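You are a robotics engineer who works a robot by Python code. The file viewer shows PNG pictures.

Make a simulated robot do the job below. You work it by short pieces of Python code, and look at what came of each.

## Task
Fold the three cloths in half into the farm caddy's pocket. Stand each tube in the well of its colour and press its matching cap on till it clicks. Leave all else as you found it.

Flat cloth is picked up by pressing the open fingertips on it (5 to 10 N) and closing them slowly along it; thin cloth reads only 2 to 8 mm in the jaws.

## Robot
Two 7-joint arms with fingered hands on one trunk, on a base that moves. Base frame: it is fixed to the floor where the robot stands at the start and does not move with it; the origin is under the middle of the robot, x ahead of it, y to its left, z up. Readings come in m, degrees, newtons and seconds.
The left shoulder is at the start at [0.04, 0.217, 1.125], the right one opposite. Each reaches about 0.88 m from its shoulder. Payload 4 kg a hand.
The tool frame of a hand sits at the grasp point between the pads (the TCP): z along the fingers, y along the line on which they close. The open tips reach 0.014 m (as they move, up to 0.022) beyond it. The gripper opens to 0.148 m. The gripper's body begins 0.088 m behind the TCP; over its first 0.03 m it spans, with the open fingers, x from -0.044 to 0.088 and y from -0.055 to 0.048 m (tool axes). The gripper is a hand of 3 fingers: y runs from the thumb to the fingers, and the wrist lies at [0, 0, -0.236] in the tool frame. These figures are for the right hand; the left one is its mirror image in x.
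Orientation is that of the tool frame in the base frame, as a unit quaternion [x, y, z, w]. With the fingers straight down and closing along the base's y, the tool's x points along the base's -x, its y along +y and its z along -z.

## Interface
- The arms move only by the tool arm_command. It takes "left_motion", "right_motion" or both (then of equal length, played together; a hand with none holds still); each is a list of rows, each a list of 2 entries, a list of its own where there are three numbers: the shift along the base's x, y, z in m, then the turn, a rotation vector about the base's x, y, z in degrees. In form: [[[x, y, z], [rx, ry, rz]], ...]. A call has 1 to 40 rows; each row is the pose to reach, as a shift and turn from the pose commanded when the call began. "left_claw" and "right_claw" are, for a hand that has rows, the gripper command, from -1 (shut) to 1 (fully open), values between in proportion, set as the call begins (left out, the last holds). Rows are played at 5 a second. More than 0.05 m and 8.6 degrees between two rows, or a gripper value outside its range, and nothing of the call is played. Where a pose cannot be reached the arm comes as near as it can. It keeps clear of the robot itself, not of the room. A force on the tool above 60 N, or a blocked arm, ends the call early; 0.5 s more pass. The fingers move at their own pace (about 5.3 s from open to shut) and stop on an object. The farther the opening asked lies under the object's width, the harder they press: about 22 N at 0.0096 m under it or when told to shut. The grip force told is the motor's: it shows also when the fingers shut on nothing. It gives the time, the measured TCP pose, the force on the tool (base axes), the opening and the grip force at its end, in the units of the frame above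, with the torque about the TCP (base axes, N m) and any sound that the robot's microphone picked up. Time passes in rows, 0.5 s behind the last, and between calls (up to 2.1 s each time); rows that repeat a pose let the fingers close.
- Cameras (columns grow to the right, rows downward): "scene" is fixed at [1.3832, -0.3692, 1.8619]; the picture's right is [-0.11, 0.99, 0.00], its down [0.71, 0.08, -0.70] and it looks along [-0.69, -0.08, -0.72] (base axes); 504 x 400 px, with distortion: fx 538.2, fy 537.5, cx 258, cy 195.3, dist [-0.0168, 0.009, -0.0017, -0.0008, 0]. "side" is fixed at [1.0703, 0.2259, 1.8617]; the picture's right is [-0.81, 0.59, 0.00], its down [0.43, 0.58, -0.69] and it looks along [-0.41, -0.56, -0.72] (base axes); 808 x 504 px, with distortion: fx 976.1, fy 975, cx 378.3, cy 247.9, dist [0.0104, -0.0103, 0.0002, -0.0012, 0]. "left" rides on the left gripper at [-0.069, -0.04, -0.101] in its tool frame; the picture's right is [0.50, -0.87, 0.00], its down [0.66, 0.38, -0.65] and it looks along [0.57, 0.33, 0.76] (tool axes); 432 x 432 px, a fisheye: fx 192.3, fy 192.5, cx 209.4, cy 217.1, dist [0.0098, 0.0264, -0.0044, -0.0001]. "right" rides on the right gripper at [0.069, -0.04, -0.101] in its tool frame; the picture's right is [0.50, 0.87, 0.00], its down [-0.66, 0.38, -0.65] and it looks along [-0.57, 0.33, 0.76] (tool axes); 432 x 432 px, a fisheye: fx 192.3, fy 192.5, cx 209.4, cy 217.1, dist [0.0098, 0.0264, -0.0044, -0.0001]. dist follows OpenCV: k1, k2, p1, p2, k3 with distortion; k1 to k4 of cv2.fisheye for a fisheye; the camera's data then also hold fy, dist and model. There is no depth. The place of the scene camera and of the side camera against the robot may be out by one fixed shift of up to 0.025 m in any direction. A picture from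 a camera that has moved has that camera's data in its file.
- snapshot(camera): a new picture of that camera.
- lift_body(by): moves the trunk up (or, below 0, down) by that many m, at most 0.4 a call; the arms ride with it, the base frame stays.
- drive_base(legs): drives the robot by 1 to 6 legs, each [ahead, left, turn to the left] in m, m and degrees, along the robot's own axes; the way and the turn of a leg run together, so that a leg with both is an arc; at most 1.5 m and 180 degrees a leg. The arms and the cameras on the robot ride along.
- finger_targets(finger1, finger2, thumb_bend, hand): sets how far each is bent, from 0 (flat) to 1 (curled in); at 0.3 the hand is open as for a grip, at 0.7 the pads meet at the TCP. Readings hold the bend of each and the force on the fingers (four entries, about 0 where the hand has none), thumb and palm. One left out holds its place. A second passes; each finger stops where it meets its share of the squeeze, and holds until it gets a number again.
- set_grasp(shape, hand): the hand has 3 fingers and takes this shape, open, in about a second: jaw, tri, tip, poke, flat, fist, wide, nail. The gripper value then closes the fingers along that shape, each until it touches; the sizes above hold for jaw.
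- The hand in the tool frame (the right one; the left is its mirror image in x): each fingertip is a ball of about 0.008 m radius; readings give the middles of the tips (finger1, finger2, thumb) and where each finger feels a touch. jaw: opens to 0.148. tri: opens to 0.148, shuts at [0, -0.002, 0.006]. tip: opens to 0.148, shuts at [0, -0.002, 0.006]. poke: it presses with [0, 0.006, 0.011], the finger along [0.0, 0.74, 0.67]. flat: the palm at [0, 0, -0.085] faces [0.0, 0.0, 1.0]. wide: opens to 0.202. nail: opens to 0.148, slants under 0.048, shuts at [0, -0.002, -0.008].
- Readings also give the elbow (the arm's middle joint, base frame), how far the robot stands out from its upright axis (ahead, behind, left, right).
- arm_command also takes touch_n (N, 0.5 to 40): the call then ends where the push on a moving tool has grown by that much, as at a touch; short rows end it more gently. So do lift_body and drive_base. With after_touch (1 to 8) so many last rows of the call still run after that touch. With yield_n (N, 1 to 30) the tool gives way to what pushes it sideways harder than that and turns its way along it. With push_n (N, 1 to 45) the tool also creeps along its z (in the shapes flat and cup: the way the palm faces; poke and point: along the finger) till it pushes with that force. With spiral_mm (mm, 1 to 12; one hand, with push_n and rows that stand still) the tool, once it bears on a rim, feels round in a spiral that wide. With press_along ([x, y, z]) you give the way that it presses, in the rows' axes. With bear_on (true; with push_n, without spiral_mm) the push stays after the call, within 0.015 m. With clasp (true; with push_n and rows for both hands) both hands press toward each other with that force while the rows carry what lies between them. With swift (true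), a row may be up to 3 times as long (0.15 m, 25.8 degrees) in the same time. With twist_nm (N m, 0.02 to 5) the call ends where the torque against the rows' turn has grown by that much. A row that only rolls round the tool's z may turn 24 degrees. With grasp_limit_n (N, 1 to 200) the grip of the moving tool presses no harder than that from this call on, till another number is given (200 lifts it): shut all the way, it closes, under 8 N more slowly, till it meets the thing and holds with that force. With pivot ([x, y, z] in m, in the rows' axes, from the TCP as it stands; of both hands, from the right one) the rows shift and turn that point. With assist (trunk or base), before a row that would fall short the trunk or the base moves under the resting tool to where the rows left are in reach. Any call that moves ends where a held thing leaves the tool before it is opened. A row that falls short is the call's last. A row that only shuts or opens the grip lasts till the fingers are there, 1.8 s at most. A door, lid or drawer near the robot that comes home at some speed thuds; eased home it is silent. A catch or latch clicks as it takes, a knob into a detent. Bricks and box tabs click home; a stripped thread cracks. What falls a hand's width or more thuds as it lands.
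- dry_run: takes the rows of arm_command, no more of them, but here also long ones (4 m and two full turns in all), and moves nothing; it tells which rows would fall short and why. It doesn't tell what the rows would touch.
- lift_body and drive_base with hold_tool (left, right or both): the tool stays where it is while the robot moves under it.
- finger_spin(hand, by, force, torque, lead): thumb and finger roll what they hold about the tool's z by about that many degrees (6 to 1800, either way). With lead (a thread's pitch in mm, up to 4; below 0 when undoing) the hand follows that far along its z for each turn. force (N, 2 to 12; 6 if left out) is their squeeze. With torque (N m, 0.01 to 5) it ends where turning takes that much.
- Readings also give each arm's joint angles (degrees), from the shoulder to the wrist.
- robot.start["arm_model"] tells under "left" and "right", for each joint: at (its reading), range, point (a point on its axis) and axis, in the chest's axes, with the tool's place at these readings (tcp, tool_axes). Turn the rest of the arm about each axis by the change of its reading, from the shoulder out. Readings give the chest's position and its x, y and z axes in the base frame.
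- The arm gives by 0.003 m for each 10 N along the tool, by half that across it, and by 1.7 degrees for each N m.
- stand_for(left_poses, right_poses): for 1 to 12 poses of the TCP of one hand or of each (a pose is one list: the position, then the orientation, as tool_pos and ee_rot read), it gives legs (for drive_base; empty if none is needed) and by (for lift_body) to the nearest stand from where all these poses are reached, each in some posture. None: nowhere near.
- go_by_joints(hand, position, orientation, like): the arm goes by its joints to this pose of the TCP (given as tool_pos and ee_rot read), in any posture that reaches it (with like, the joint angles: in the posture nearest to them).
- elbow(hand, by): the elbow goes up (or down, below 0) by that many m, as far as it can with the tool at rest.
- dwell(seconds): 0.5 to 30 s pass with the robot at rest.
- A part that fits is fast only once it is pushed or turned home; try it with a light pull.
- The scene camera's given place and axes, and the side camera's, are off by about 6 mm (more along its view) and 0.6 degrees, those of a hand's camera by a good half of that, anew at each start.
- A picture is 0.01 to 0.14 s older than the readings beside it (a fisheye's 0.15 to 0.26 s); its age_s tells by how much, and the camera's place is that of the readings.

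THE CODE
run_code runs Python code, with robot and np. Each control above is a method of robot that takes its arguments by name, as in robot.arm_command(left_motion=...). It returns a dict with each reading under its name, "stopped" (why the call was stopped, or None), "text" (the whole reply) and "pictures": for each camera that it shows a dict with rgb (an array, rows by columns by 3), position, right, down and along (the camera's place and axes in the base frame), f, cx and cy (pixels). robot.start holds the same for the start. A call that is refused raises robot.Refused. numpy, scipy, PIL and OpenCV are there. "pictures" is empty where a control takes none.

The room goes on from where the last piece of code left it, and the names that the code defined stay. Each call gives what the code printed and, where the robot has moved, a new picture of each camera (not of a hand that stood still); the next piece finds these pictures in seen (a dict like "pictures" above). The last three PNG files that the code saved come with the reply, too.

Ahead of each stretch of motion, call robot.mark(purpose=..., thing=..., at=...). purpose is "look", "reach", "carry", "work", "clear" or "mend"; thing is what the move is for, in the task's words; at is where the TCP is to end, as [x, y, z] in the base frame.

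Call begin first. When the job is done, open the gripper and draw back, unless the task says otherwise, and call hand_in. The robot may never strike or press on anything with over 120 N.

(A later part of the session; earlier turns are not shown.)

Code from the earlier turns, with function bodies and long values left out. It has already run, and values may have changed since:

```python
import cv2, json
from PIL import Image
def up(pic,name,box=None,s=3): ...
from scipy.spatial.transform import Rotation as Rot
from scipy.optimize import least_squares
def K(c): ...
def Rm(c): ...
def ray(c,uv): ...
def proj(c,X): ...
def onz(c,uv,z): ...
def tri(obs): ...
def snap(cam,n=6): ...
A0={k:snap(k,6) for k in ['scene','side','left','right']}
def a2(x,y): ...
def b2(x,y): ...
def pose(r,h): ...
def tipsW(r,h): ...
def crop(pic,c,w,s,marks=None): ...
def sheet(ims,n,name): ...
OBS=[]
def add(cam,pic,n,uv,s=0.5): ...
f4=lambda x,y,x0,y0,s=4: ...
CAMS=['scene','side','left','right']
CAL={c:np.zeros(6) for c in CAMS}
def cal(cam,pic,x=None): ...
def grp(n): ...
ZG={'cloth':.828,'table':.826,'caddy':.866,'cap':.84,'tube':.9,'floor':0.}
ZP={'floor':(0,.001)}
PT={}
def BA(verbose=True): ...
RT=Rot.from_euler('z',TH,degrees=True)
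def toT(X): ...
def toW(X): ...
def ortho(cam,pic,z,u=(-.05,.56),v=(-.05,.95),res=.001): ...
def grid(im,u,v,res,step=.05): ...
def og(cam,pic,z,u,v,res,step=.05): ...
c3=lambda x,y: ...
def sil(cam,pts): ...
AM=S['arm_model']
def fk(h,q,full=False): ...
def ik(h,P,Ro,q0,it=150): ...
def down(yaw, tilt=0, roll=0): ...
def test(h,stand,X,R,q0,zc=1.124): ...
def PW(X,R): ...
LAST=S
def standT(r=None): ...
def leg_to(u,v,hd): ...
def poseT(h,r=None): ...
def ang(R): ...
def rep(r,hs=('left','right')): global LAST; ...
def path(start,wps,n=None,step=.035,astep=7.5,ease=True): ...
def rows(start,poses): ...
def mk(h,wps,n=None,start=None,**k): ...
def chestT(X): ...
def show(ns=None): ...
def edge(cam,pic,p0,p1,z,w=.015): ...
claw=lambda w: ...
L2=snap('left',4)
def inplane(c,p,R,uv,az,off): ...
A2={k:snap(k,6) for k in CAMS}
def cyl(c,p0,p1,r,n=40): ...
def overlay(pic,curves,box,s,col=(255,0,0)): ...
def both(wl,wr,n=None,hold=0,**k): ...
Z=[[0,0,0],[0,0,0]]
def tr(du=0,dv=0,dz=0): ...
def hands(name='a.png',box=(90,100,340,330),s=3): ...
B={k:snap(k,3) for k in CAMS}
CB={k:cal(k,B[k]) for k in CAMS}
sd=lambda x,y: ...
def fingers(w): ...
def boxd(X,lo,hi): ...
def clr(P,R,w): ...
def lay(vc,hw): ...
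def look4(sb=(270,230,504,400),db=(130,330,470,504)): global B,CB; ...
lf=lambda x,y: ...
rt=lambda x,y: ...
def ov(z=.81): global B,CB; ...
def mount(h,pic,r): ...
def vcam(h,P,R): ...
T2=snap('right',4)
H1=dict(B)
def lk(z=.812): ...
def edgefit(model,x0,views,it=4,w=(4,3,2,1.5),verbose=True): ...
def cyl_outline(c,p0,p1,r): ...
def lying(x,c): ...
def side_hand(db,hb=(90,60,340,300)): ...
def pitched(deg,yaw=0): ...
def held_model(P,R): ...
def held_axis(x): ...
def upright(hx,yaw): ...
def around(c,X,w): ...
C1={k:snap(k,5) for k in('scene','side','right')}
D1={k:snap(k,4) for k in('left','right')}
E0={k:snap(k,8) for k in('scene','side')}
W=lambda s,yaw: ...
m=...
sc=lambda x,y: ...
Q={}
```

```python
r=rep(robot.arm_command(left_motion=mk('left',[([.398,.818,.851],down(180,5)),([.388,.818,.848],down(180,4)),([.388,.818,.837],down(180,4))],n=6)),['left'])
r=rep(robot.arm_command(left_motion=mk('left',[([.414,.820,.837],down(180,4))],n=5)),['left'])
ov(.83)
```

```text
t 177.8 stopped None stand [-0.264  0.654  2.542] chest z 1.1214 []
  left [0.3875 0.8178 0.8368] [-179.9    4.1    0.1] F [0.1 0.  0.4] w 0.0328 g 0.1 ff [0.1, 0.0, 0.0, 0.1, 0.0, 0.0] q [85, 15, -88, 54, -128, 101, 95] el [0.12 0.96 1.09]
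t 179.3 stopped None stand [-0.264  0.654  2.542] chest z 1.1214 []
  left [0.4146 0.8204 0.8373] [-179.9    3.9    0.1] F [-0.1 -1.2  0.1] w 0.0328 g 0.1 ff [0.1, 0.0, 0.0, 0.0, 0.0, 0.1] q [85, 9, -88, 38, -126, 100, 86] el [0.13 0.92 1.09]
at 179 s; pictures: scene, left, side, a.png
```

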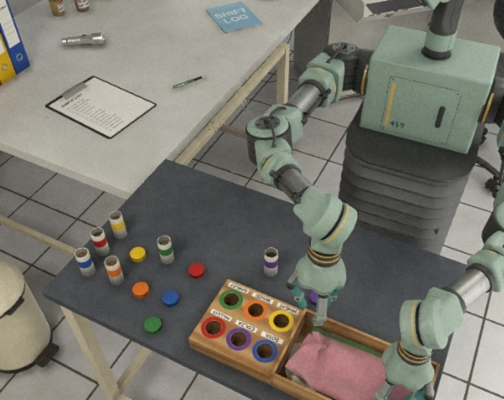

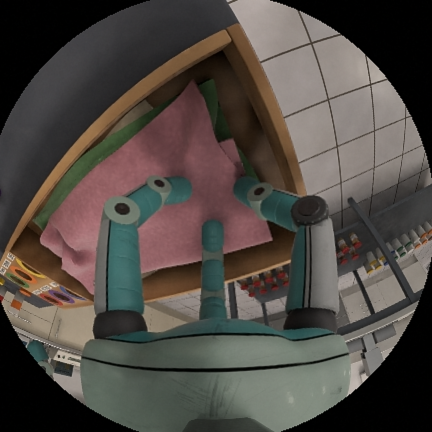

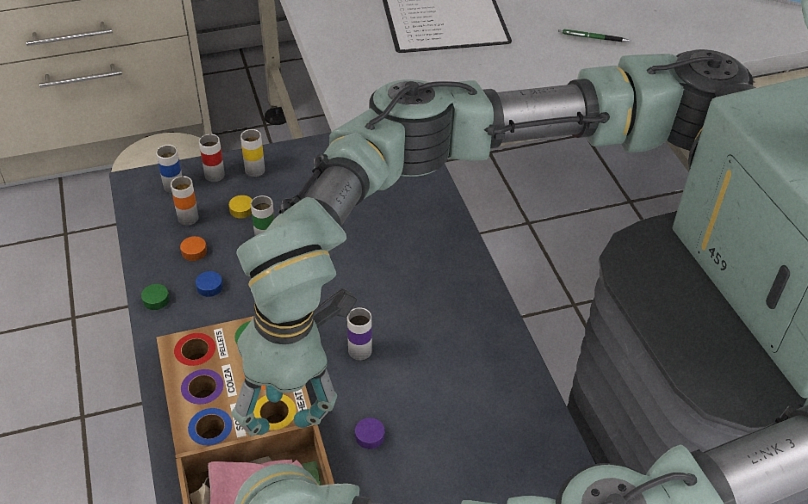

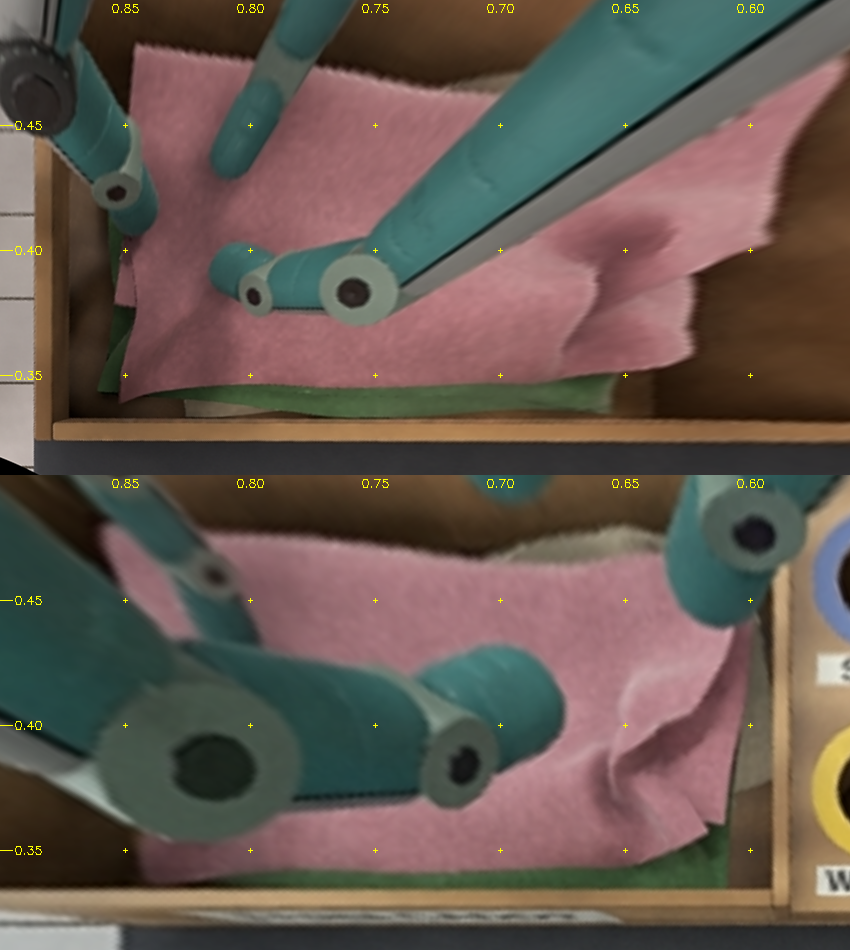

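```python
cs=cal('scene',E0['scene'])
print('chair wheels',[toT(onz(cs,p,.03)).round(2) for p in[(430,192),(388,152),(492,185),(420,122)]],'seat',[toT(onz(cs,p,.48)).round(2) for p in[(415,90),(470,110),(470,42),(503,80)]])
up(E0['scene'],'a.png',(340,0,504,230),4)
up(A0['left'],'b.png',(0,100,432,432),3)
PT['tP']=toW([.235,.46,.875])
for st in[(-.275,.43,45),(-.268,.42,50)]:
    print(st)
    q=[85,60,-80,100,-135,115,60]
    for n in['tP','wP','tG','wG','tO','wO','tY','wY','tR','wR','tB','wB','cG','cP']:
        X=toT(PT[n]);z={'t':.87,'w':.875,'c':.815}[n[0]];o=[]
        for zz in(z,.98):
            q,e=test('right',st,[X[0],X[1],zz],down(30),q);o.append((q.round(0).astype(int).tolist(),round(e,4)))
        print(n,*o)
```

```text
chair wheels [array([-1.04,  0.7 ,  0.03]), array([-1.23,  0.44,  0.03]), array([-1.22,  0.96,  0.03]), array([-1.55,  0.52,  0.03])] seat [array([-1.16,  0.51,  0.48]), array([-1.12,  0.76,  0.48]), array([-1.69,  0.64,  0.48]), array([-1.41,  0.84,  0.48])]
(-0.275, 0.43, 45)
tP ([70, 69, -69, 124, -134, 118, 119], np.float64(0.0001)) ([87, 67, -68, 122, -131, 136, 109], np.float64(0.0))
wP ([81, 55, -76, 67, -135, 115, 78], np.float64(0.0001)) ([96, 54, -82, 64, -138, 129, 69], np.float64(0.0001))
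tG ([77, 104, -84, 111, -120, 99, 83], np.float64(0.0001)) ([74, 103, -61, 109, -127, 127, 68], np.float64(0.0001))
wG ([72, 70, -69, 97, -134, 117, 91], np.float64(0.0002)) ([90, 69, -73, 94, -140, 136, 79], np.float64(0.0001))
tO ([74, 96, -81, 78, -118, 101, 56], np.float64(0.0)) ([74, 95, -59, 76, -142, 134, 37], np.float64(0.0003))
wO ([71, 60, -65, 91, -141, 123, 91], np.float64(0.0002)) ([89, 60, -71, 89, -143, 138, 82], np.float64(0.0))
tY ([74, 118, -88, 100, -112, 92, 59], np.float64(0.0002)) ([64, 121, -66, 98, -112, 109, 49], np.float64(0.0001))
wY ([72, 51, -63, 84, -147, 127, 90], np.float64(0.0001)) ([88, 50, -70, 82, -147, 139, 82], np.float64(0.0003))
tR ([68, 109, -83, 84, -108, 92, 51], np.float64(0.0003)) ([57, 112, -59, 81, -115, 112, 41], np.float64(0.0001))
wR ([67, 61, -54, 73, -150, 126, 68], np.float64(0.0)) ([86, 61, -65, 71, -155, 142, 57], np.float64(0.0001))
tB ([58, 98, -71, 64, -110, 97, 42], np.float64(0.0002)) ([51, 98, -41, 61, -135, 126, 26], np.float64(0.0002))
wB ([73, 42, -54, 58, -161, 130, 67], np.float64(0.0003)) ([88, 42, -64, 55, -161, 141, 59], np.float64(0.0003))
cG ([52, 68, -43, 61, -144, 113, 55], np.float64(0.0002)) ([84, 70, -60, 60, -161, 143, 36], np.float64(0.0002))
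cP ([57, 43, -54, 102, -161, 134, 104], np.float64(0.0003)) ([82, 44, -61, 101, -155, 152, 97], np.float64(0.0002))
(-0.268, 0.42, 50)
tP ([68, 75, -68, 128, -132, 115, 124], np.float64(0.0001)) ([86, 73, -66, 125, -130, 136, 113], np.float64(0.0001))
wP ([78, 62, -74, 74, -135, 115, 82], np.float64(0.0003)) ([95, 61, -80, 71, -140, 131, 72], np.float64(0.0001))
tG ([79, 111, -87, 115, -119, 98, 84], np.float64(0.0001)) ([73, 112, -63, 113, -121, 121, 72], np.float64(0.0003))
wG ([71, 77, -70, 101, -130, 113, 96], np.float64(0.0)) ([88, 76, -71, 99, -139, 136, 82], np.float64(0.0))
tO ([77, 104, -86, 83, -116, 99, 58], np.float64(0.0)) ([69, 104, -60, 80, -130, 125, 44], np.float64(0.0002))
wO ([72, 68, -68, 96, -135, 118, 97], np.float64(0.0001)) ([90, 67, -73, 94, -140, 136, 86], np.float64(0.0001))
tY ([81, 126, -92, 103, -116, 95, 57], np.float64(0.0002)) ([69, 128, -71, 100, -112, 110, 49], np.float64(0.0001))
wY ([74, 58, -69, 89, -139, 121, 98], np.float64(0.0001)) ([91, 58, -74, 87, -141, 135, 89], np.float64(0.0))
tR ([79, 117, -91, 87, -113, 96, 51], np.float64(0.0001)) ([66, 119, -68, 85, -116, 113, 41], np.float64(0.0002))
wR ([70, 70, -64, 79, -137, 117, 78], np.float64(0.0002)) ([89, 69, -71, 77, -146, 137, 65], np.float64(0.0002))
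tB ([76, 106, -87, 69, -112, 98, 43], np.float64(0.0001)) ([63, 107, -59, 66, -126, 121, 31], np.float64(0.0003))
wB ([74, 52, -62, 65, -148, 124, 77], np.float64(0.0002)) ([90, 51, -71, 63, -151, 137, 68], np.float64(0.0001))
cG ([52, 79, -57, 68, -126, 101, 65], np.float64(0.0002)) ([82, 79, -60, 67, -155, 141, 41], np.float64(0.0002))
cP ([56, 49, -55, 106, -155, 129, 111], np.float64(0.0001)) ([82, 51, -61, 105, -150, 149, 103], np.float64(0.0002))
at 179 s; pictures: a.png, b.png
```

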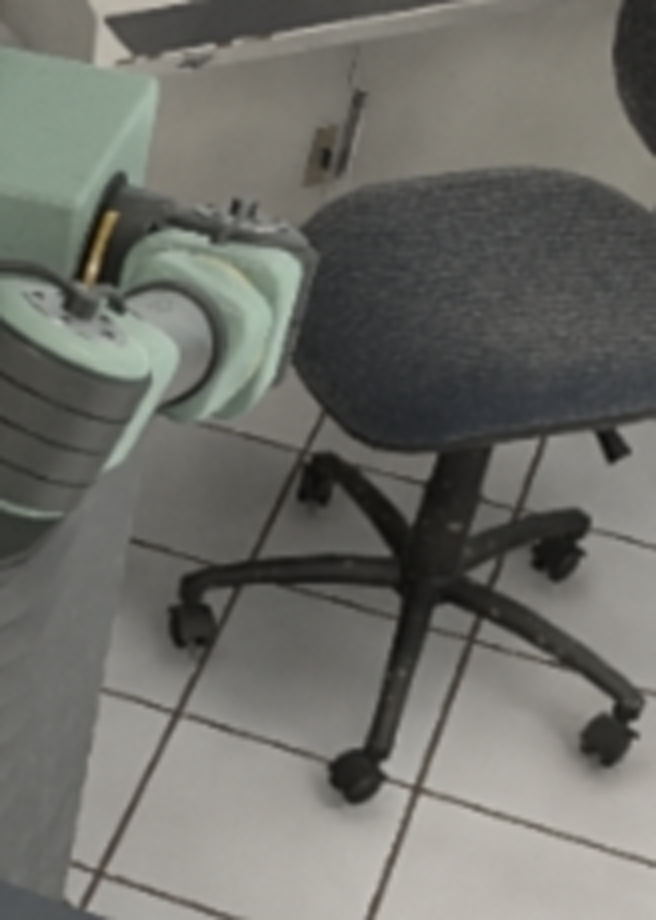

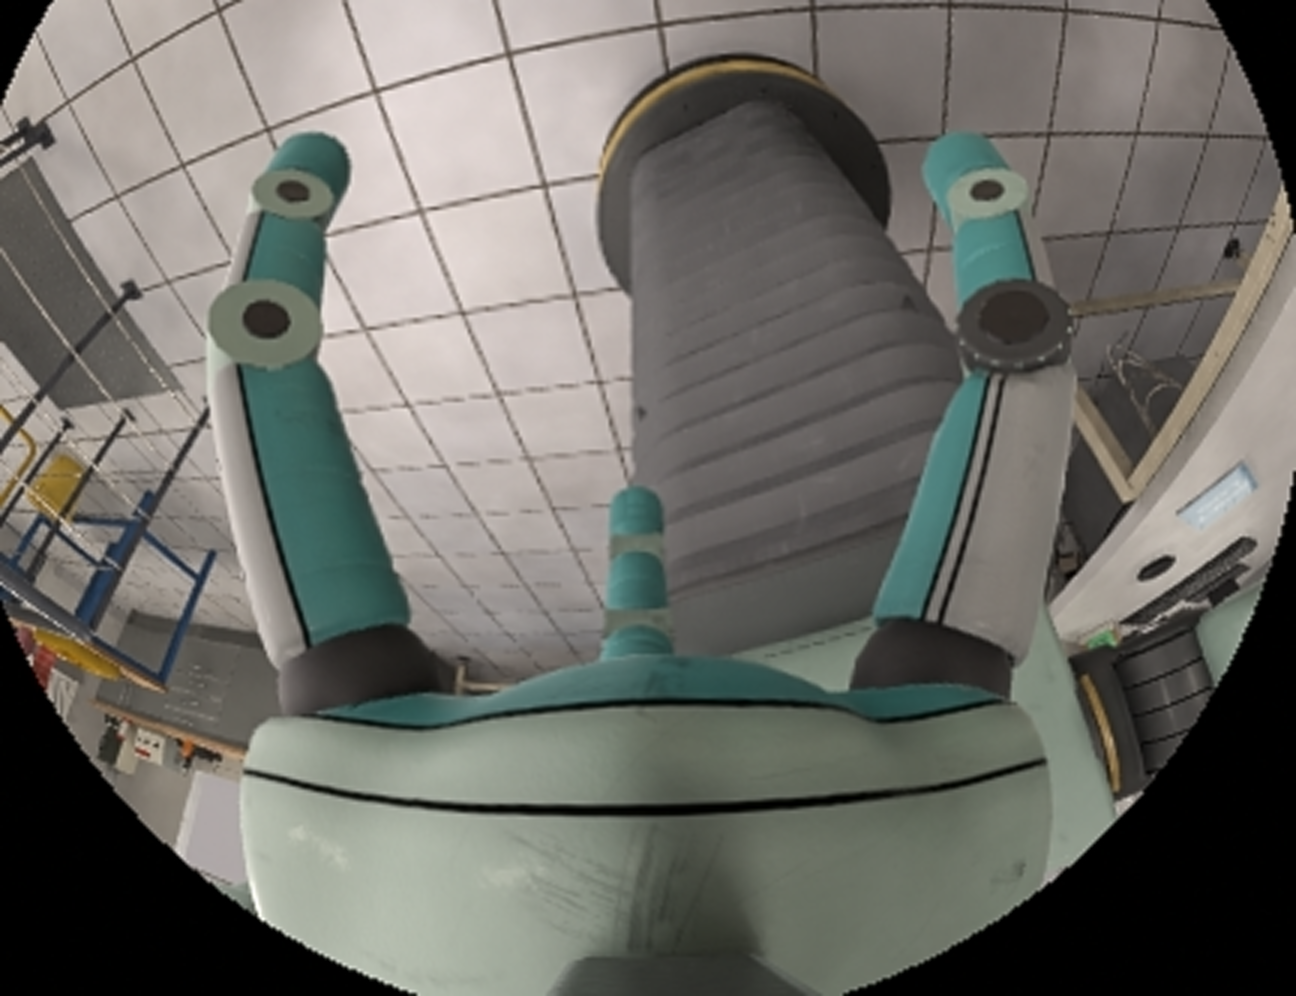

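```python
def circ(c,X,r,n=48):
    t=np.linspace(0,2*np.pi,n,endpoint=False); f=lambda t:proj(c,np.array(X)+r*np.c_[np.cos(t),np.sin(t),0*t])
    p,q=f(t),f(t+.01); d=q-p; d/=np.linalg.norm(d,axis=1)[:,None]; return p,np.c_[-d[:,1],d[:,0]]
def colscore(im,col):
    im=im.astype(np.float32)+6; ch=im/im.sum(2,keepdims=True); return ch*400
def ringfit(cam,pic,n):
    c=cal(cam,pic); X0=PT[n].copy(); p,_=circ(c,X0,.0265)
    h,w=pic['rgb'].shape[:2]
    if p.min()<3 or p[:,0].max()>w-4 or p[:,1].max()>h-4: return None
    if c['model']=='fisheye' and np.hypot(p[:,0]-209.4,p[:,1]-217.1).max()>222: return None
    minor=np.linalg.svd(p-p.mean(0))[1][1]/np.sqrt(24)
    if minor<6: return None
    im=cv2.GaussianBlur(pic['rgb'].astype(np.float32),(0,0),.5); x=np.array([X0[0],X0[1],.0265,.0173])
    def model(x): 
        a,b=circ(c,[x[0],x[1],X0[2]],x[2]),circ(c,[x[0],x[1],X0[2]],x[3]); return np.vstack([a[0],b[0]]),np.vstack([a[1],b[1]])
    for wd in(min(4,minor*.17+.6),min(2,minor*.15+.3),1.3):
        p,nn=model(x); t=np.arange(-wd-.3,wd+.31,.1); G=(p[:,None]+t[None,:,None]*nn[:,None]).astype(np.float32)
        g=cv2.remap(im,G[...,0],G[...,1],cv2.INTER_CUBIC); d=np.linalg.norm(g[:,6:]-g[:,:-6],axis=2); i=d.argmax(1); ok=(d.max(1)>5)&(i>0)&(i<d.shape[1]-1); q=p+t[i+3][:,None]*nn
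        if ok.sum()<40: return None
        s=least_squares(lambda x:((model(x)[0]-q)*nn).sum(1)[ok],x,loss='cauchy',f_scale=.25,x_scale=.001); x=s.x
    inl=(np.abs(s.fun)<.45).sum()/96
    return np.array([x[0],x[1],X0[2]]),x[2:],inl,proj(c,[x[0],x[1],X0[2]])
WELLS=['wG','wO','wY','wR','wP','wB']
def addrings(cam,pic,tag,quiet=False):
    out=[]
    for n in WELLS:
        f=ringfit(cam,pic,n)
        if f and f[2]>.72:
            add(cam,pic,n,f[3],.2); out.append((n,(1000*(toT(f[0])-toT(PT[n]))[:2]).round(1).tolist(),(f[1]*1000).round(1).tolist(),round(f[2],2)))
    if not quiet: print(tag,out)
OBS=[o for o in OBS if not(isinstance(o[2],str) and o[2] in WELLS)]
for i,o in enumerate(OBS):
    if isinstance(o[2],str) and o[2]=='tP': OBS[i]=(o[0],o[1],'t0',o[3],o[4])
for cam,pic,tag in[('side',A0['side'],'side0'),('scene',A0['scene'],'scene0'),('right',H1['right'],'H1r'),('left',H1['left'],'H1l'),('left',D1['left'],'D1l'),('left',E0['left'],'E0l'),('right',B['right'],'Br'),('right',C1['right'],'C1r'),('side',E0['side'],'sideE'),('scene',E0['scene'],'sceneE')]:
    addrings(cam,pic,tag)
```

```text
side0 [('wG', [0.1, -0.2], [26.9, 17.0], np.float64(0.95)), ('wO', [-0.1, -0.2], [26.9, 17.3], np.float64(0.93)), ('wY', [-0.1, -0.0], [26.9, 17.5], np.float64(0.97)), ('wR', [-0.2, 0.0], [26.9, 16.9], np.float64(0.95)), ('wP', [-0.1, -0.4], [27.0, 17.0], np.float64(0.96)), ('wB', [-0.2, -0.1], [26.8, 17.0], np.float64(0.93))]
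scene0 [('wG', [0.2, -0.1], [26.7, 16.4], np.float64(0.93)), ('wO', [-0.0, -0.3], [26.9, 16.9], np.float64(0.83)), ('wY', [0.0, -0.0], [27.1, 17.0], np.float64(0.95)), ('wR', [0.2, -0.1], [26.5, 16.4], np.float64(0.91)), ('wP', [0.2, -0.4], [26.8, 16.6], np.float64(0.93)), ('wB', [0.1, -0.2], [26.7, 16.6], np.float64(0.94))]
H1r [('wG', [3.6, -2.4], [27.1, 16.9], np.float64(0.92)), ('wO', [3.3, -1.9], [27.2, 17.3], np.float64(0.91)), ('wY', [3.3, -1.2], [27.3, 17.4], np.float64(0.94)), ('wR', [3.9, -2.3], [27.1, 16.8], np.float64(0.95)), ('wP', [3.9, -2.1], [27.1, 16.9], np.float64(0.94)), ('wB', [3.8, -1.5], [27.1, 17.0], np.float64(0.88))]
H1l [('wO', [2.3, -0.5], [27.4, 16.8], np.float64(0.86)), ('wY', [2.1, -0.5], [26.7, 17.0], np.float64(0.88))]
D1l [('wO', [2.1, -4.0], [26.9, 17.0], np.float64(0.82)), ('wY', [2.3, -3.7], [27.0, 17.3], np.float64(0.94)), ('wR', [0.9, -3.8], [26.7, 16.6], np.float64(0.8)), ('wP', [1.7, -4.4], [26.9, 16.8], np.float64(0.74))]
E0l [('wG', [1.2, -1.9], [26.7, 16.3], np.float64(0.91)), ('wO', [1.2, -1.8], [27.4, 16.7], np.float64(0.85)), ('wY', [1.4, -1.3], [26.9, 17.0], np.float64(0.91)), ('wR', [0.3, -1.9], [26.9, 16.4], np.float64(0.83)), ('wP', [0.7, -2.3], [26.9, 16.2], np.float64(0.94))]
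Br [('wO', [3.6, -1.5], [27.3, 17.5], np.float64(0.92)), ('wY', [3.4, -0.6], [27.3, 17.5], np.float64(0.96)), ('wR', [4.5, -2.1], [27.2, 17.1], np.float64(0.94)), ('wP', [4.5, -1.7], [27.3, 17.1], np.float64(0.95)), ('wB', [4.2, -0.9], [27.3, 17.1], np.float64(0.89))]
C1r [('wG', [3.8, -1.1], [27.2, 16.7], np.float64(0.9)), ('wR', [4.2, -1.1], [27.3, 16.5], np.float64(0.75))]
sideE [('wG', [0.1, -0.2], [26.9, 17.0], np.float64(0.95)), ('wO', [-0.1, -0.2], [26.9, 17.3], np.float64(0.93)), ('wY', [-0.2, -0.0], [26.9, 17.5], np.float64(0.97)), ('wR', [-0.2, 0.0], [26.9, 16.9], np.float64(0.96)), ('wP', [-0.2, -0.3], [27.0, 16.9], np.float64(0.94)), ('wB', [-0.2, -0.1], [26.9, 16.9], np.float64(0.93))]
sceneE [('wG', [0.3, -0.1], [26.7, 16.5], np.float64(0.92)), ('wO', [0.1, -0.2], [26.8, 16.9], np.float64(0.83)), ('wY', [-0.0, 0.0], [27.0, 16.9], np.float64(0.93)), ('wR', [0.1, -0.0], [26.5, 16.4], np.float64(0.93)), ('wP', [0.2, -0.4], [26.7, 16.6], np.float64(0.95)), ('wB', [0.1, -0.2], [26.6, 16.6], np.float64(0.94))]
at 179 s; pictures: none, as the robot has not moved
```

```python
from scipy.sparse import lil_matrix
PT['t0']=toW([.078,.302,.875])
ZP['table']=(.80,.001)
NUI={}
def BA(verbose=True):
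    names=sorted({o[2] for o in OBS if isinstance(o[2],str)}); G=list(ZG); ng=len(G)
    bypic={}
    for o in OBS: bypic.setdefault((o[0],tuple(o[1]['position']),tuple(o[1]['along'])),[]).append(o)
    hk=[k for k in bypic if k[0] in('left','right')]; hi={k:i for i,k in enumerate(hk)}
    o1=24+ng; o2=o1+3*len(names); ix={n:i for i,n in enumerate(names)}
    x0=np.r_[np.concatenate([CAL[c] for c in CAMS]),[ZG[g] for g in G],np.concatenate([PT[n] for n in names]),np.concatenate([NUI.get(k,np.zeros(6)) for k in hk])]
    pre={k:(np.array([ix[o[2]] if isinstance(o[2],str) else -1 for o in oo]),np.array([np.zeros(3) if isinstance(o[2],str) else o[2] for o in oo]),np.array([o[3] for o in oo]),np.array([o[4] for o in oo])) for k,oo in bypic.items()}
    gi=[(ix[n],G.index(grp(n)),.001 if grp(n)=='cloth' else .0003) for n in names if grp(n)]
    def f(x,rep=False):
        cs=dict(zip(CAMS,x[:24].reshape(4,6))); z=x[24:o1]; P=x[o1:o2].reshape(-1,3); N=x[o2:].reshape(-1,6); r=[]
        for key,oo in bypic.items():
            c=cal(key[0],oo[0][1],cs[key[0]]); idx,fx,uv,sg=pre[key]; X=P[idx].copy()
            if key in hi:
                n_=N[hi[key]]; X=X-n_[:3]-np.cross(n_[3:],X-c['position'])
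            X[idx<0]=fx[idx<0]
            e=np.atleast_2d(proj(c,X))-uv
            if rep: print(key[0],toT(key[1]).round(2),len(oo),'rms',np.sqrt((e**2).mean()).round(2),(RT.inv().apply(N[hi[key]][:3])*1000).round(1) if key in hi else '')
            r.append((e/sg[:,None]).ravel())
        for c in CAMS: r+=[cs[c][:3]/(0.015 if c in('scene','side') else 0.003),cs[c][3:]/np.radians(.6 if c in('scene','side') else .35)]
        r.append([(P[i,2]-z[g])/s for i,g,s in gi]); r.append([(z[i]-ZP[g][0])/ZP[g][1] if g in ZP else (z[i]-ZG[g]) for i,g in enumerate(G)])
        r.append([(z[G.index('cloth')]-z[G.index('table')]-.002)/.001]); r.append((N/np.array([.0008,.0008,.0005]+[np.radians(.12)]*3)).ravel())
        return np.concatenate(r)
    s=least_squares(f,x0,loss='soft_l1',f_scale=2,x_scale=0.01,max_nfev=25); x=s.x
    for i,c in enumerate(CAMS): CAL[c]=x[6*i:6*i+6]
    for i,g in enumerate(G): ZG[g]=x[24+i]
    for n in names: PT[n]=x[o1:o2].reshape(-1,3)[ix[n]]
    for k in hk: NUI[k]=x[o2:].reshape(-1,6)[hi[k]]
    if verbose:
        if verbose>1: f(x,True)
        for c in CAMS: print(c,CAL[c][:3],np.degrees(CAL[c][3:]))
        print({g:round(float(v),4) for g,v in ZG.items()})
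for k,p in {'greenNL':(783,118),'begNR':(886,189),'begFR':(535,697),'begFL':(881,820),'begNL':(1187,551),'greenFR':(12,455),'cP':(492,666)}.items(): add('right',A2['right'],k,c3(*p),.5)
for k,p in {'begNL':(440,122),'begNR':(67,575),'begFL':(814,727),'greenNL':(53,615)}.items(): add('left',L2,k,c3(*p),.5)
for k,p in {'pinkNL':(1196-930,206),'greenNR':(1438-930,306)}.items(): add('right',T2,k,f4(*p,60,40,3),.6)
addrings('right',A2['right'],'A2r')
BA(2); show(WELLS+['tY','tR','tB','tO','tG','cP','cG'])
```

```text
A2r [('wG', [6.2, -2.2], [27.4, 16.9], np.float64(0.84))]
scene [0.93 0.8  1.86] 44 rms 0.27 
side [0.43 1.25 1.86] 40 rms 0.35 
left [0.01 0.8  1.15] 7 rms 0.7 [0.3 0.2 0. ]
right [-0.29  0.06  1.1 ] 11 rms 0.69 [0.  0.2 0.1]
left [0.26 0.62 1.15] 10 rms 0.23 [ 0.4 -0.2  0.2]
right [-0.25  0.01  1.1 ] 10 rms 0.26 [ 0.3 -0.3  0. ]
right [0.25 0.6  1.16] 6 rms 0.02 [-0.3 -0.3 -0. ]
left [0.25 0.87 1.16] 2 rms 0.04 [-0.  -0.2  0.1]
left [0.27 0.55 1.04] 4 rms 0.08 [-0.2  1.6  0.1]
left [0.05 0.33 1.18] 5 rms 0.03 [ 0.1 -0.1  0. ]
right [0.29 0.58 1.04] 5 rms 0.03 [-0.4 -0.5 -0.1]
right [0.13 0.32 1.02] 2 rms 0.02 [-0.1  0.4  0. ]
right [0.08 0.56 1.  ] 8 rms 0.24 [ 0.3 -0.2 -0.4]
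left [0.08 0.89 0.96] 4 rms 0.11 [-0.  -0.3 -0.2]
right [-0.01  0.3   0.92] 2 rms 0.11 [-0.4  0.4  0. ]
scene [ 0.0131 -0.0204  0.0036] [ 0.3064 -0.2738  0.1055]
side [ 0.0049 -0.0092 -0.0016] [-0.0714  0.0138 -0.067 ]
left [-0.0011 -0.0005 -0.0047] [ 0.0617 -0.2907  0.1304]
right [-0.0031 -0.0022  0.0032] [0.0653 0.2919 0.2153]
{'cloth': 0.8015, 'table': 0.7995, 'caddy': 0.8391, 'cap': 0.8125, 'tube': 0.8751, 'floor': -0.0}
wG [0.3689 0.4237 0.8392]
wO [0.369  0.4857 0.8391]
wY [0.3691 0.5477 0.8392]
wR [0.4488 0.4234 0.839 ]
wP [0.4489 0.4854 0.839 ]
wB [0.4491 0.5475 0.839 ]
tY [0.3003 0.06   0.8751]
tR [0.3637 0.0536 0.8751]
tB [0.431  0.0615 0.8751]
tO [0.4193 0.1388 0.8751]
tG [0.3133 0.2132 0.8751]
cP [0.2573 0.5906 0.8125]
cG [0.4878 0.2884 0.8125]
at 179 s; pictures: none, as the robot has not moved
```

```python
print(standT()); print(poseT('left'),poseT('right'))
print(LAST['text'])
```

```text
[-0.2636  0.6538  2.5423]
(array([0.4146, 0.8204, 0.8373]), Rotation.from_matrix(array([[ 0.9976,  0.0016,  0.0687],
                            [ 0.0014, -1.    ,  0.0021],
                            [ 0.0687, -0.002 , -0.9976]]))) (array([0.3699, 0.6194, 0.9451]), Rotation.from_matrix(array([[-0.9946,  0.0047,  0.1034],
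                            [ 0.0047,  1.    , -0.0001],
                            [-0.1034,  0.0004, -0.9946]])))
time_s: 179.3
left_tool_pos: [0.9086, -0.1741, 0.8373]
left_ee_rot: [0.984, -0.174, 0.034, 0.005]
left_ft_force: [-0.5, -1.1, 0.1]
left_moment: [0.17, -0.07, 0.02]
left_width: 0.0328
left_gripper_force: 0.1
left_shape: jaw
left_bend: [0.61, 0.61, 0.61]
left_finger forces: [0.1, 0.0, 0.0, 0.0, 0.0, 0.1]
left_fingertips: [[-0.0222, 0.0131, 0.0059], [0.0214, 0.0122, 0.006], [-0.0003, -0.0254, 0.0055]]
left_joint angles: [85.4, 9.0, -88.3, 38.1, -126.5, 100.2, 86.0]
left_elbow: [0.676, 0.015, 1.094]
right_tool_pos: [0.7974, -0.3474, 0.9451]
right_ee_rot: [0.177, 0.983, -0.009, 0.051]
right_ft_force: [0.3, 0.8, -0.2]
right_moment: [-0.14, 0.05, -0.03]
right_width: 0.0343
right_gripper_force: 0.1
right_shape: jaw
right_bend: [0.61, 0.61, 0.61]
right_finger forces: [0.0, 0.0, 0.0, 0.0, 0.0, 0.0]
right_fingertips: [[0.022, 0.0127, 0.006], [-0.0214, 0.0125, 0.0054], [0.0005, -0.0251, 0.0064]]
right_joint angles: [92.8, 11.3, -82.5, 62.5, -135.2, 116.3, 104.6]
right_elbow: [0.523, -0.464, 1.144]
left joints allow a turn about the tool's z of: [260.0, -90.0]
trunk travel left (down, up): [-0.295, 0.211]
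robot x, y, heading: [0.2145, -0.097, -17.6]
stands out: [0.74, 0.28, 0.31, 0.33]
chest position: [0.2227, -0.0974, 1.1214]
chest axes: [[0.953, -0.3029, -0.0059], [0.3029, 0.953, 0.0], [0.0056, -0.0017, 1.0]]
at 179 s; pictures: none, as the robot has not moved
```

```python
show([n for n in PT if n[0] in 'twc' and len(n)==2])
from PIL import Image
S0={c:snap(c) for c in ('scene','side')}
Image.fromarray(cv2.resize(S0['scene']['rgb'],None,fx=2.5,fy=2.5,interpolation=cv2.INTER_CUBIC)).save('a.png')
Image.fromarray(cv2.resize(S0['side']['rgb'],None,fx=1.8,fy=1.8,interpolation=cv2.INTER_CUBIC)).save('b.png')
```

```text
cB [0.4106 0.285  0.8125]
cG [0.4878 0.2884 0.8125]
cO [0.4214 0.2096 0.8124]
cP [0.2573 0.5906 0.8125]
cR [0.3153 0.2977 0.8124]
cY [0.3379 0.1411 0.8125]
tB [0.431  0.0615 0.8751]
tG [0.3133 0.2132 0.8751]
tO [0.4193 0.1388 0.8751]
tP [0.235 0.46  0.875]
tR [0.3637 0.0536 0.8751]
tY [0.3003 0.06   0.8751]
wB [0.4491 0.5475 0.839 ]
wG [0.3689 0.4237 0.8392]
wO [0.369  0.4857 0.8391]
wP [0.4489 0.4854 0.839 ]
wR [0.4488 0.4234 0.839 ]
wY [0.3691 0.5477 0.8392]
t0 [0.0783 0.3013 0.8751]
at 179 s; pictures: a.png, b.png
```

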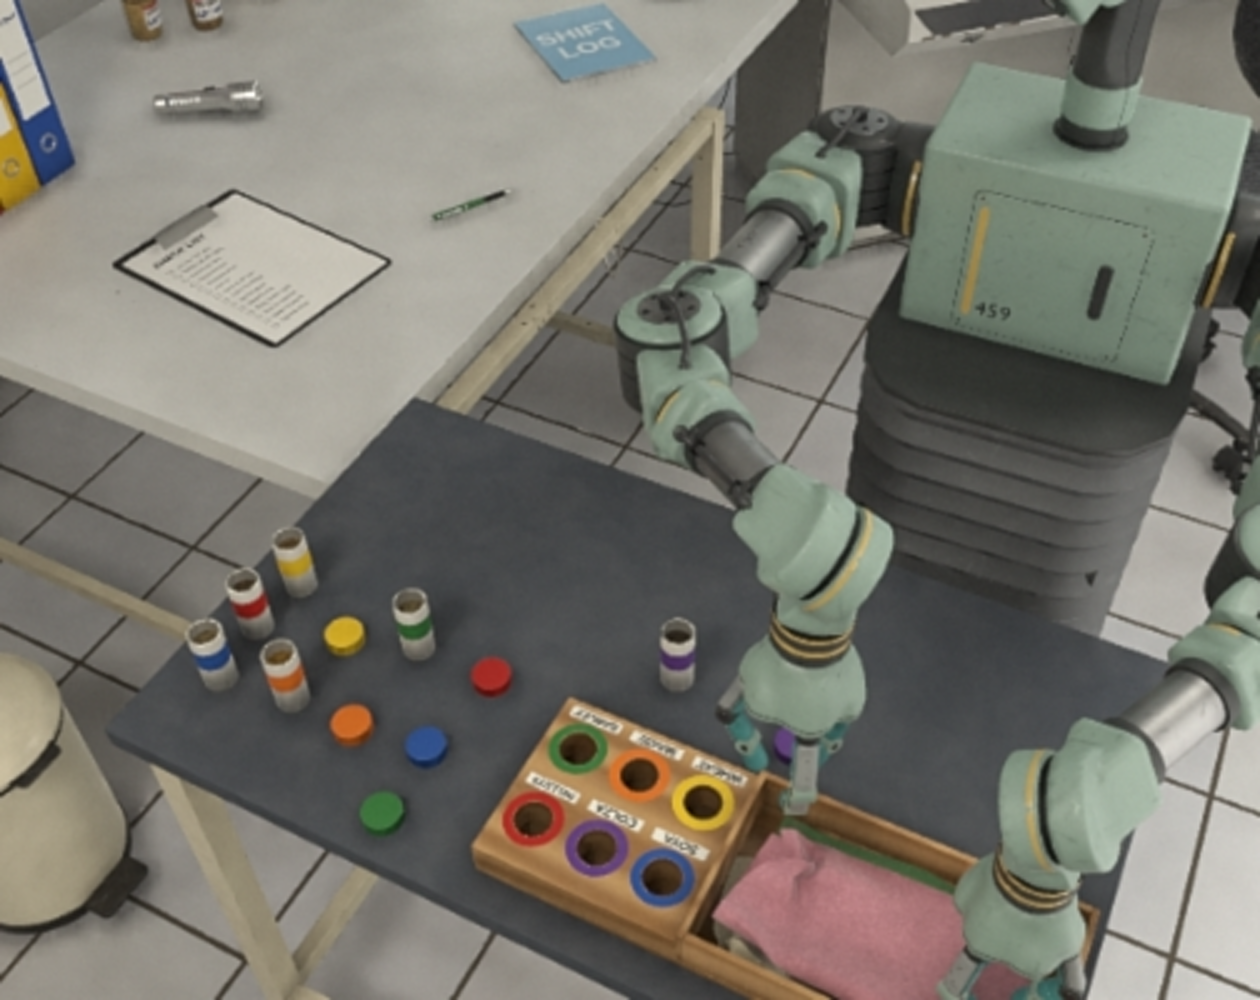

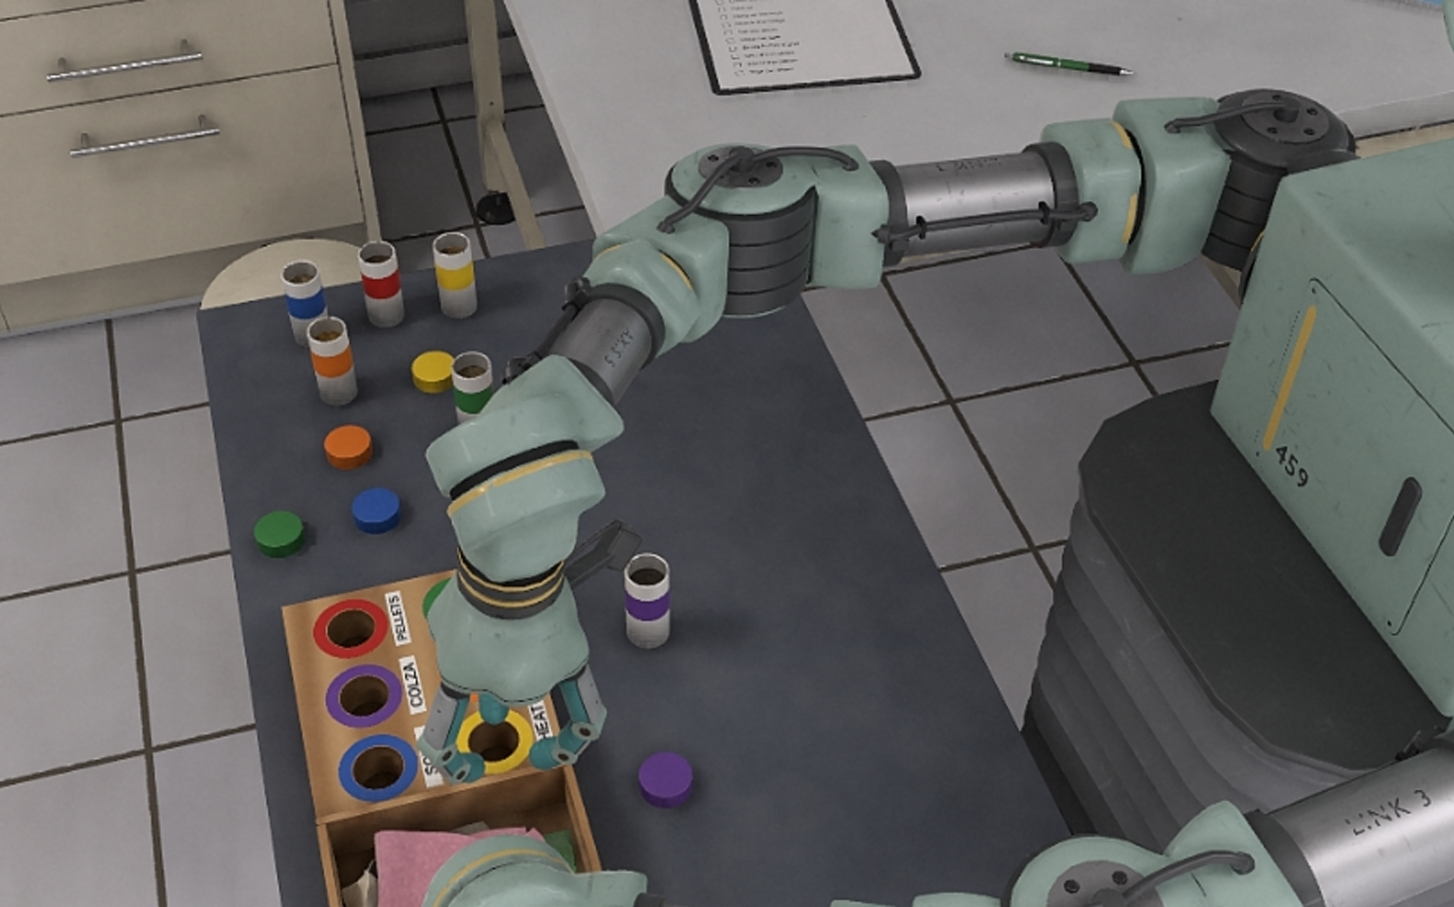

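```python
S0['right']=snap('right')
def cylm(r,z0,z1):
    def m(x,c): return cyl_outline(c,toW([x[0],x[1],z0]),toW([x[0],x[1],z1]),r)
    return m
def fitobj(n,pics,verbose=False,w=(4,3,2,1.5)):
    m=cylm(.016,.8025,.875) if n[0]=='t' else cylm(.0187,.8,.8125)
    return edgefit(m,toT(PT[n])[:2],[(cal(c,p),p,1) for c,p in pics.items()],verbose=verbose,w=w)
for c in S0: print(c,fitobj('tP',{c:S0[c]},True).round(4))
print(fitobj('tP',S0,True))
Image.fromarray(cv2.resize(S0['right']['rgb'],None,fx=2.5,fy=2.5,interpolation=cv2.INTER_CUBIC)).save('a.png')
```

```text
fit n 56 med 0.21
scene [0.2336 0.4584]
fit n 52 med 0.11
side [0.2347 0.459 ]
numpy/_core/fromnumeric.py:3860: RuntimeWarning: Mean of empty slice.
  return _methods._mean(a, axis=axis, dtype=dtype,
numpy/_core/_methods.py:144: RuntimeWarning: invalid value encountered in scalar divide
  ret = ret.dtype.type(ret / rcount)
fit n 0 med nan
right [0.235 0.46 ]
fit n 106 med 0.2
[0.2345 0.4589]
at 179 s; pictures: a.png
```

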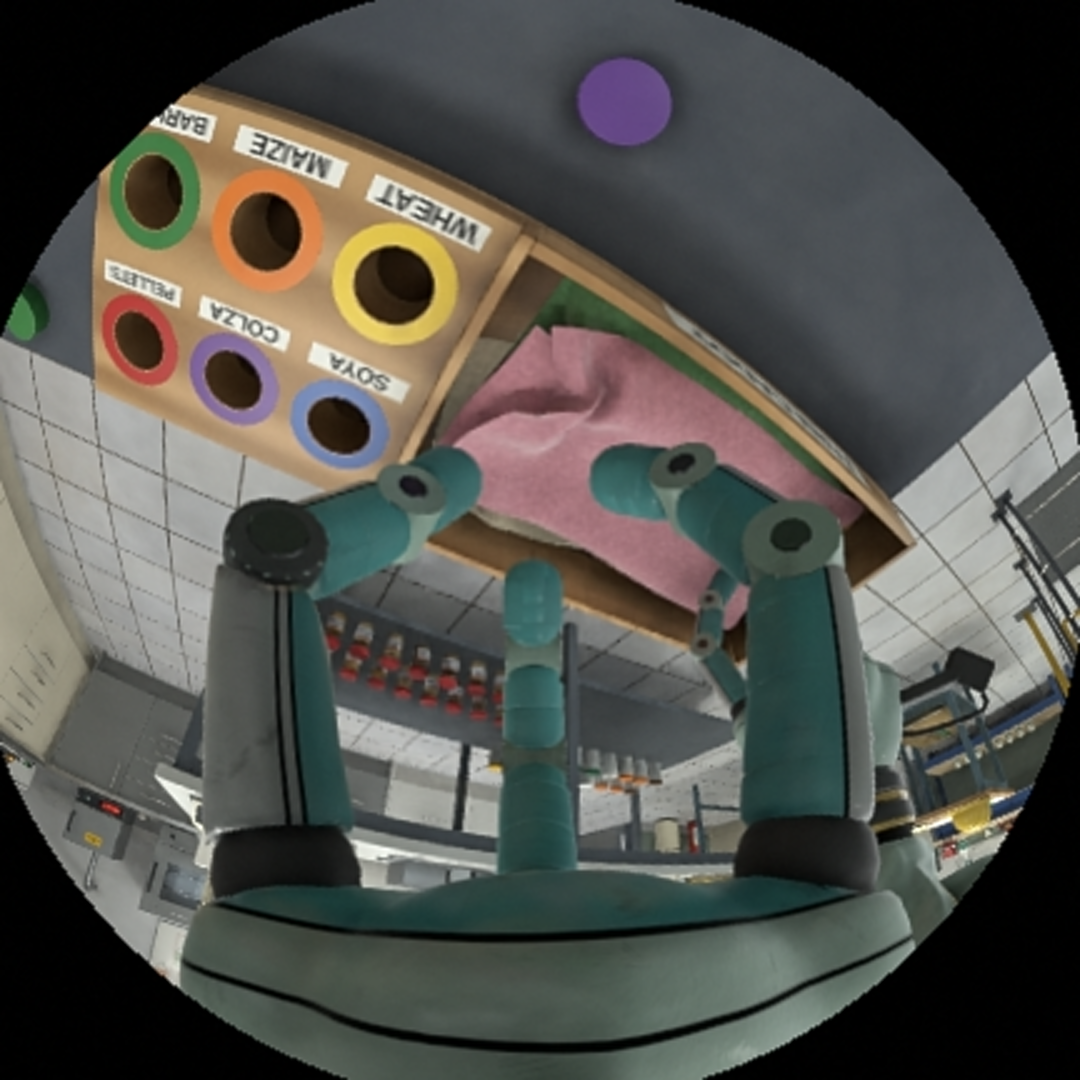

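```python
PT['tP']=toW([.2345,.4589,.875])
SB=np.array([-.282,.43,42.]); s0=standT()
def rz(a): return Rot.from_euler('z',a,degrees=True)
pre=np.r_[s0[:2],0]+rz(s0[2]-SB[2]).apply(np.array([.2345,.4589,.95])-np.r_[SB[:2],0]); print(pre)
pl,Rl=poseT('left'); pr,Rr=poseT('right')
restL=np.r_[s0[:2],0]+rz(s0[2]).apply([.38,.22,.98]); print(restL)
wl=[(pl+[0,0,.07],Rl),(pl+[-.06,.01,.13],down(180,2)),(restL,down(180,0))]
wr=[(pr+[-.02,-.02,.012],Rr),(pre,down(30+s0[2]-SB[2]))]
B=both(wl,wr); print(len(B['left_motion']))
print(robot.dry_run(**B)['text'][:1500])
print(leg_to(*SB))
q0=np.array(LAST['right_joint angles'])
for n,yaw in [('tP',30),('wP',30),('tB',0),('tB',60),('tR',0),('tR',60),('tY',0),('tY',60),('tO',30),('tG',30),('wB',30),('wR',30),('wY',30),('cG',30),('cP',30)]:
    X=toT(PT[n]); X[2]=.815 if n[0]=='c' else .93
    q,e=test('right',SB,X,down(yaw),q0); print(n,yaw,q.round(),round(e,4))
print(AM['right']['range'])
```

```text
[0.1536 0.3478 0.95  ]
[0.1063 0.8904 0.98  ]
14
every row is in reach
left fingertips at the last pose, as now bent (base frame): [[0.618, -0.007, 0.974], [0.658, -0.021, 0.974], [0.651, 0.021, 0.974]]
right fingertips at the last pose, as now bent (base frame): [[0.488, -0.505, 0.944], [0.526, -0.528, 0.944], [0.489, -0.549, 0.944]]
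[-0.10391776888283395, -0.20409481685299916, 39.457702509903676]
tP 30 [  86.   65.  -77.  120. -129.  123.  115.] 0.0
wP 30 [  93.   49.  -88.   60. -129.  117.   74.] 0.0001
tB 0 [  88.   91.  -79.   59. -136.  121.   59.] 0.0001
tB 60 [  94.   91.  -85.   59. -136.  121.   -1.] 0.0001
tR 0 [  83.  104.  -78.   80. -129.  117.   70.] 0.0001
tR 60 [  87.  103.  -81.   80. -131.  119.    9.] 0.0003
tY 0 [  82.  113.  -79.   97. -124.  114.   79.] 0.0001
tY 60 [  85.  113.  -80.   97. -126.  116.   18.] 0.0002
tO 30 [  93.   90.  -85.   74. -133.  121.   44.] 0.0001
tG 30 [  88.   98.  -81.  108. -128.  119.   72.] 0.0001
wB 30 [  93.   39.  -88.   49. -129.  116.   73.] 0.0002
wR 30 [  93.   58.  -88.   67. -129.  117.   72.] 0.0
wY 30 [  91.   47.  -85.   78. -131.  119.   92.] 0.0001
cG 30 [  76.   66.  -83.   54. -122.   99.   60.] 0.0001
cP 30 [  74.   44.  -79.   97. -137.  111.  119.] 0.0
[[-66.0, 170.0], [-23.0, 147.0], [-147.0, 147.0], [2.0, 144.0], [-164.0, 164.0], [-164.0, 164.0], [-172.0, 172.0]]
at 179 s; pictures: scene, side
```

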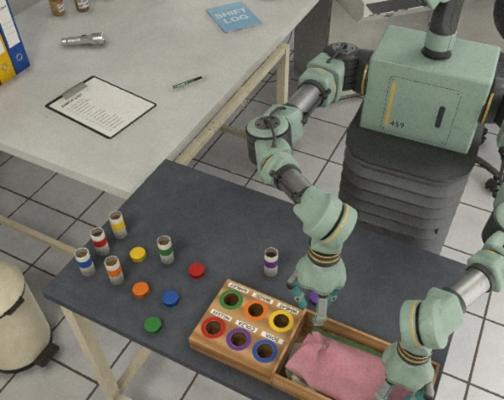

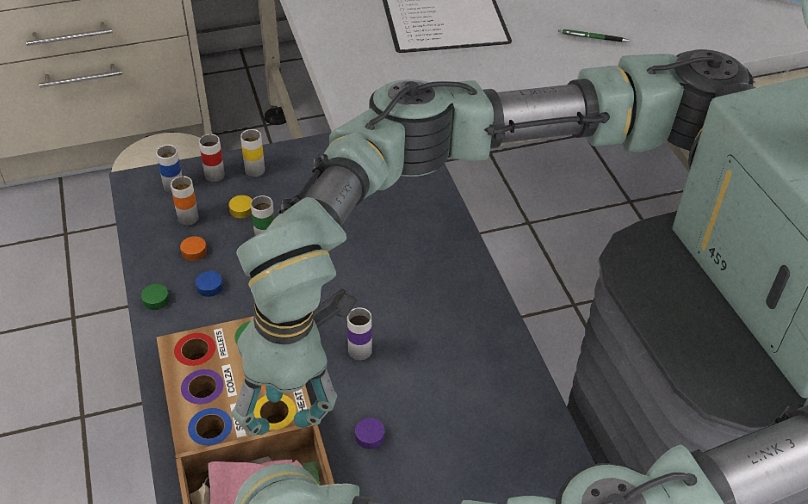

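```python
robot.mark(purpose='clear',thing='pink cloth',at=list(toW(restL)))
r=rep(robot.arm_command(**B,right_claw=claw(.055)))
if r['stopped'] is None and poseT('left')[0][2]>.96 and poseT('right')[0][2]>.94:
    robot.mark(purpose='reach',thing='purple tube',at=list(toW([.2345,.4589,.95])))
    r=rep(robot.drive_base(legs=[leg_to(*SB)]))
    print(r['text'][-700:])
```

```text
t 183.1 stopped None stand [-0.264  0.654  2.542] chest z 1.1231 []
  left [0.1049 0.89   0.9805] [180.    0.3   0.1] F [ 0.2 -0.6  0.3] w 0.0328 g 0.1 ff [0.0, 0.0, 0.1, 0.0, 0.0, 0.0] q [96, 50, -77, 128, -121, 126, 122] el [0.01 1.15 1.16]
  right [0.1527 0.3473 0.9501] [-9.4 -0.1 -0.1] F [-0.2  0.2  0.6] w 0.0554 g 0.1 ff [0.1, 0.0, 0.1, 0.0, 0.0, 0.0] q [90, 65, -78, 120, -128, 126, 114] el [-0.02  0.13  1.13]
t 185.5 stopped None stand [-0.284  0.438 42.242] chest z 1.1231 []
  left [-0.1524  0.854   0.9796] [-140.     0.3    0.2] F [0.5 0.2 0.4] w 0.0328 g 0.1 ff [0.1, 0.0, 0.0, 0.0, 0.0, 0.1] q [96, 50, -77, 128, -121, 126, 122] el [-0.39  0.99  1.16]
  right [0.2326 0.4693 0.9506] [30.6 -0.  -0.3] F [0.1 0.4 0.2] w 0.0554 g 0.1 ff [0.1, 0.0, 0.0, 0.0, 0.0, 0.0] q [90, 65, -78, 120, -128, 126, 114] el [0.24 0.19 1.13]
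91, 0.996, -0.002, -0.001]
right_ft_force: [0.2, 0.4, 0.2]
right_moment: [-0.06, 0.02, 0.0]
right_width: 0.0554
right_gripper_force: 0.1
right_shape: jaw
right_bend: [0.55, 0.55, 0.55]
right_finger forces: [0.1, 0.0, 0.0, 0.0, 0.0, 0.0]
right_fingertips: [[0.0305, 0.0176, 0.0063], [-0.031, 0.0173, 0.0066], [-0.0001, -0.0354, 0.0058]]
right_joint angles: [90.5, 64.7, -77.5, 120.3, -127.9, 126.1, 113.5]
right_elbow: [0.529, -0.703, 1.132]
trunk travel left (down, up): [-0.294, 0.211]
robot x, y, heading: [0.1206, -0.2924, 22.1]
stands out: [0.47, 0.28, 0.55, 0.6]
chest position: [0.1251, -0.2906, 1.1231]
chest axes: [[0.9256, 0.3785, -0.0043], [-0.3785, 0.9256, -0.0008], [0.0037, 0.0023, 1.0]]
at 186 s; pictures: scene, right, left, side
```

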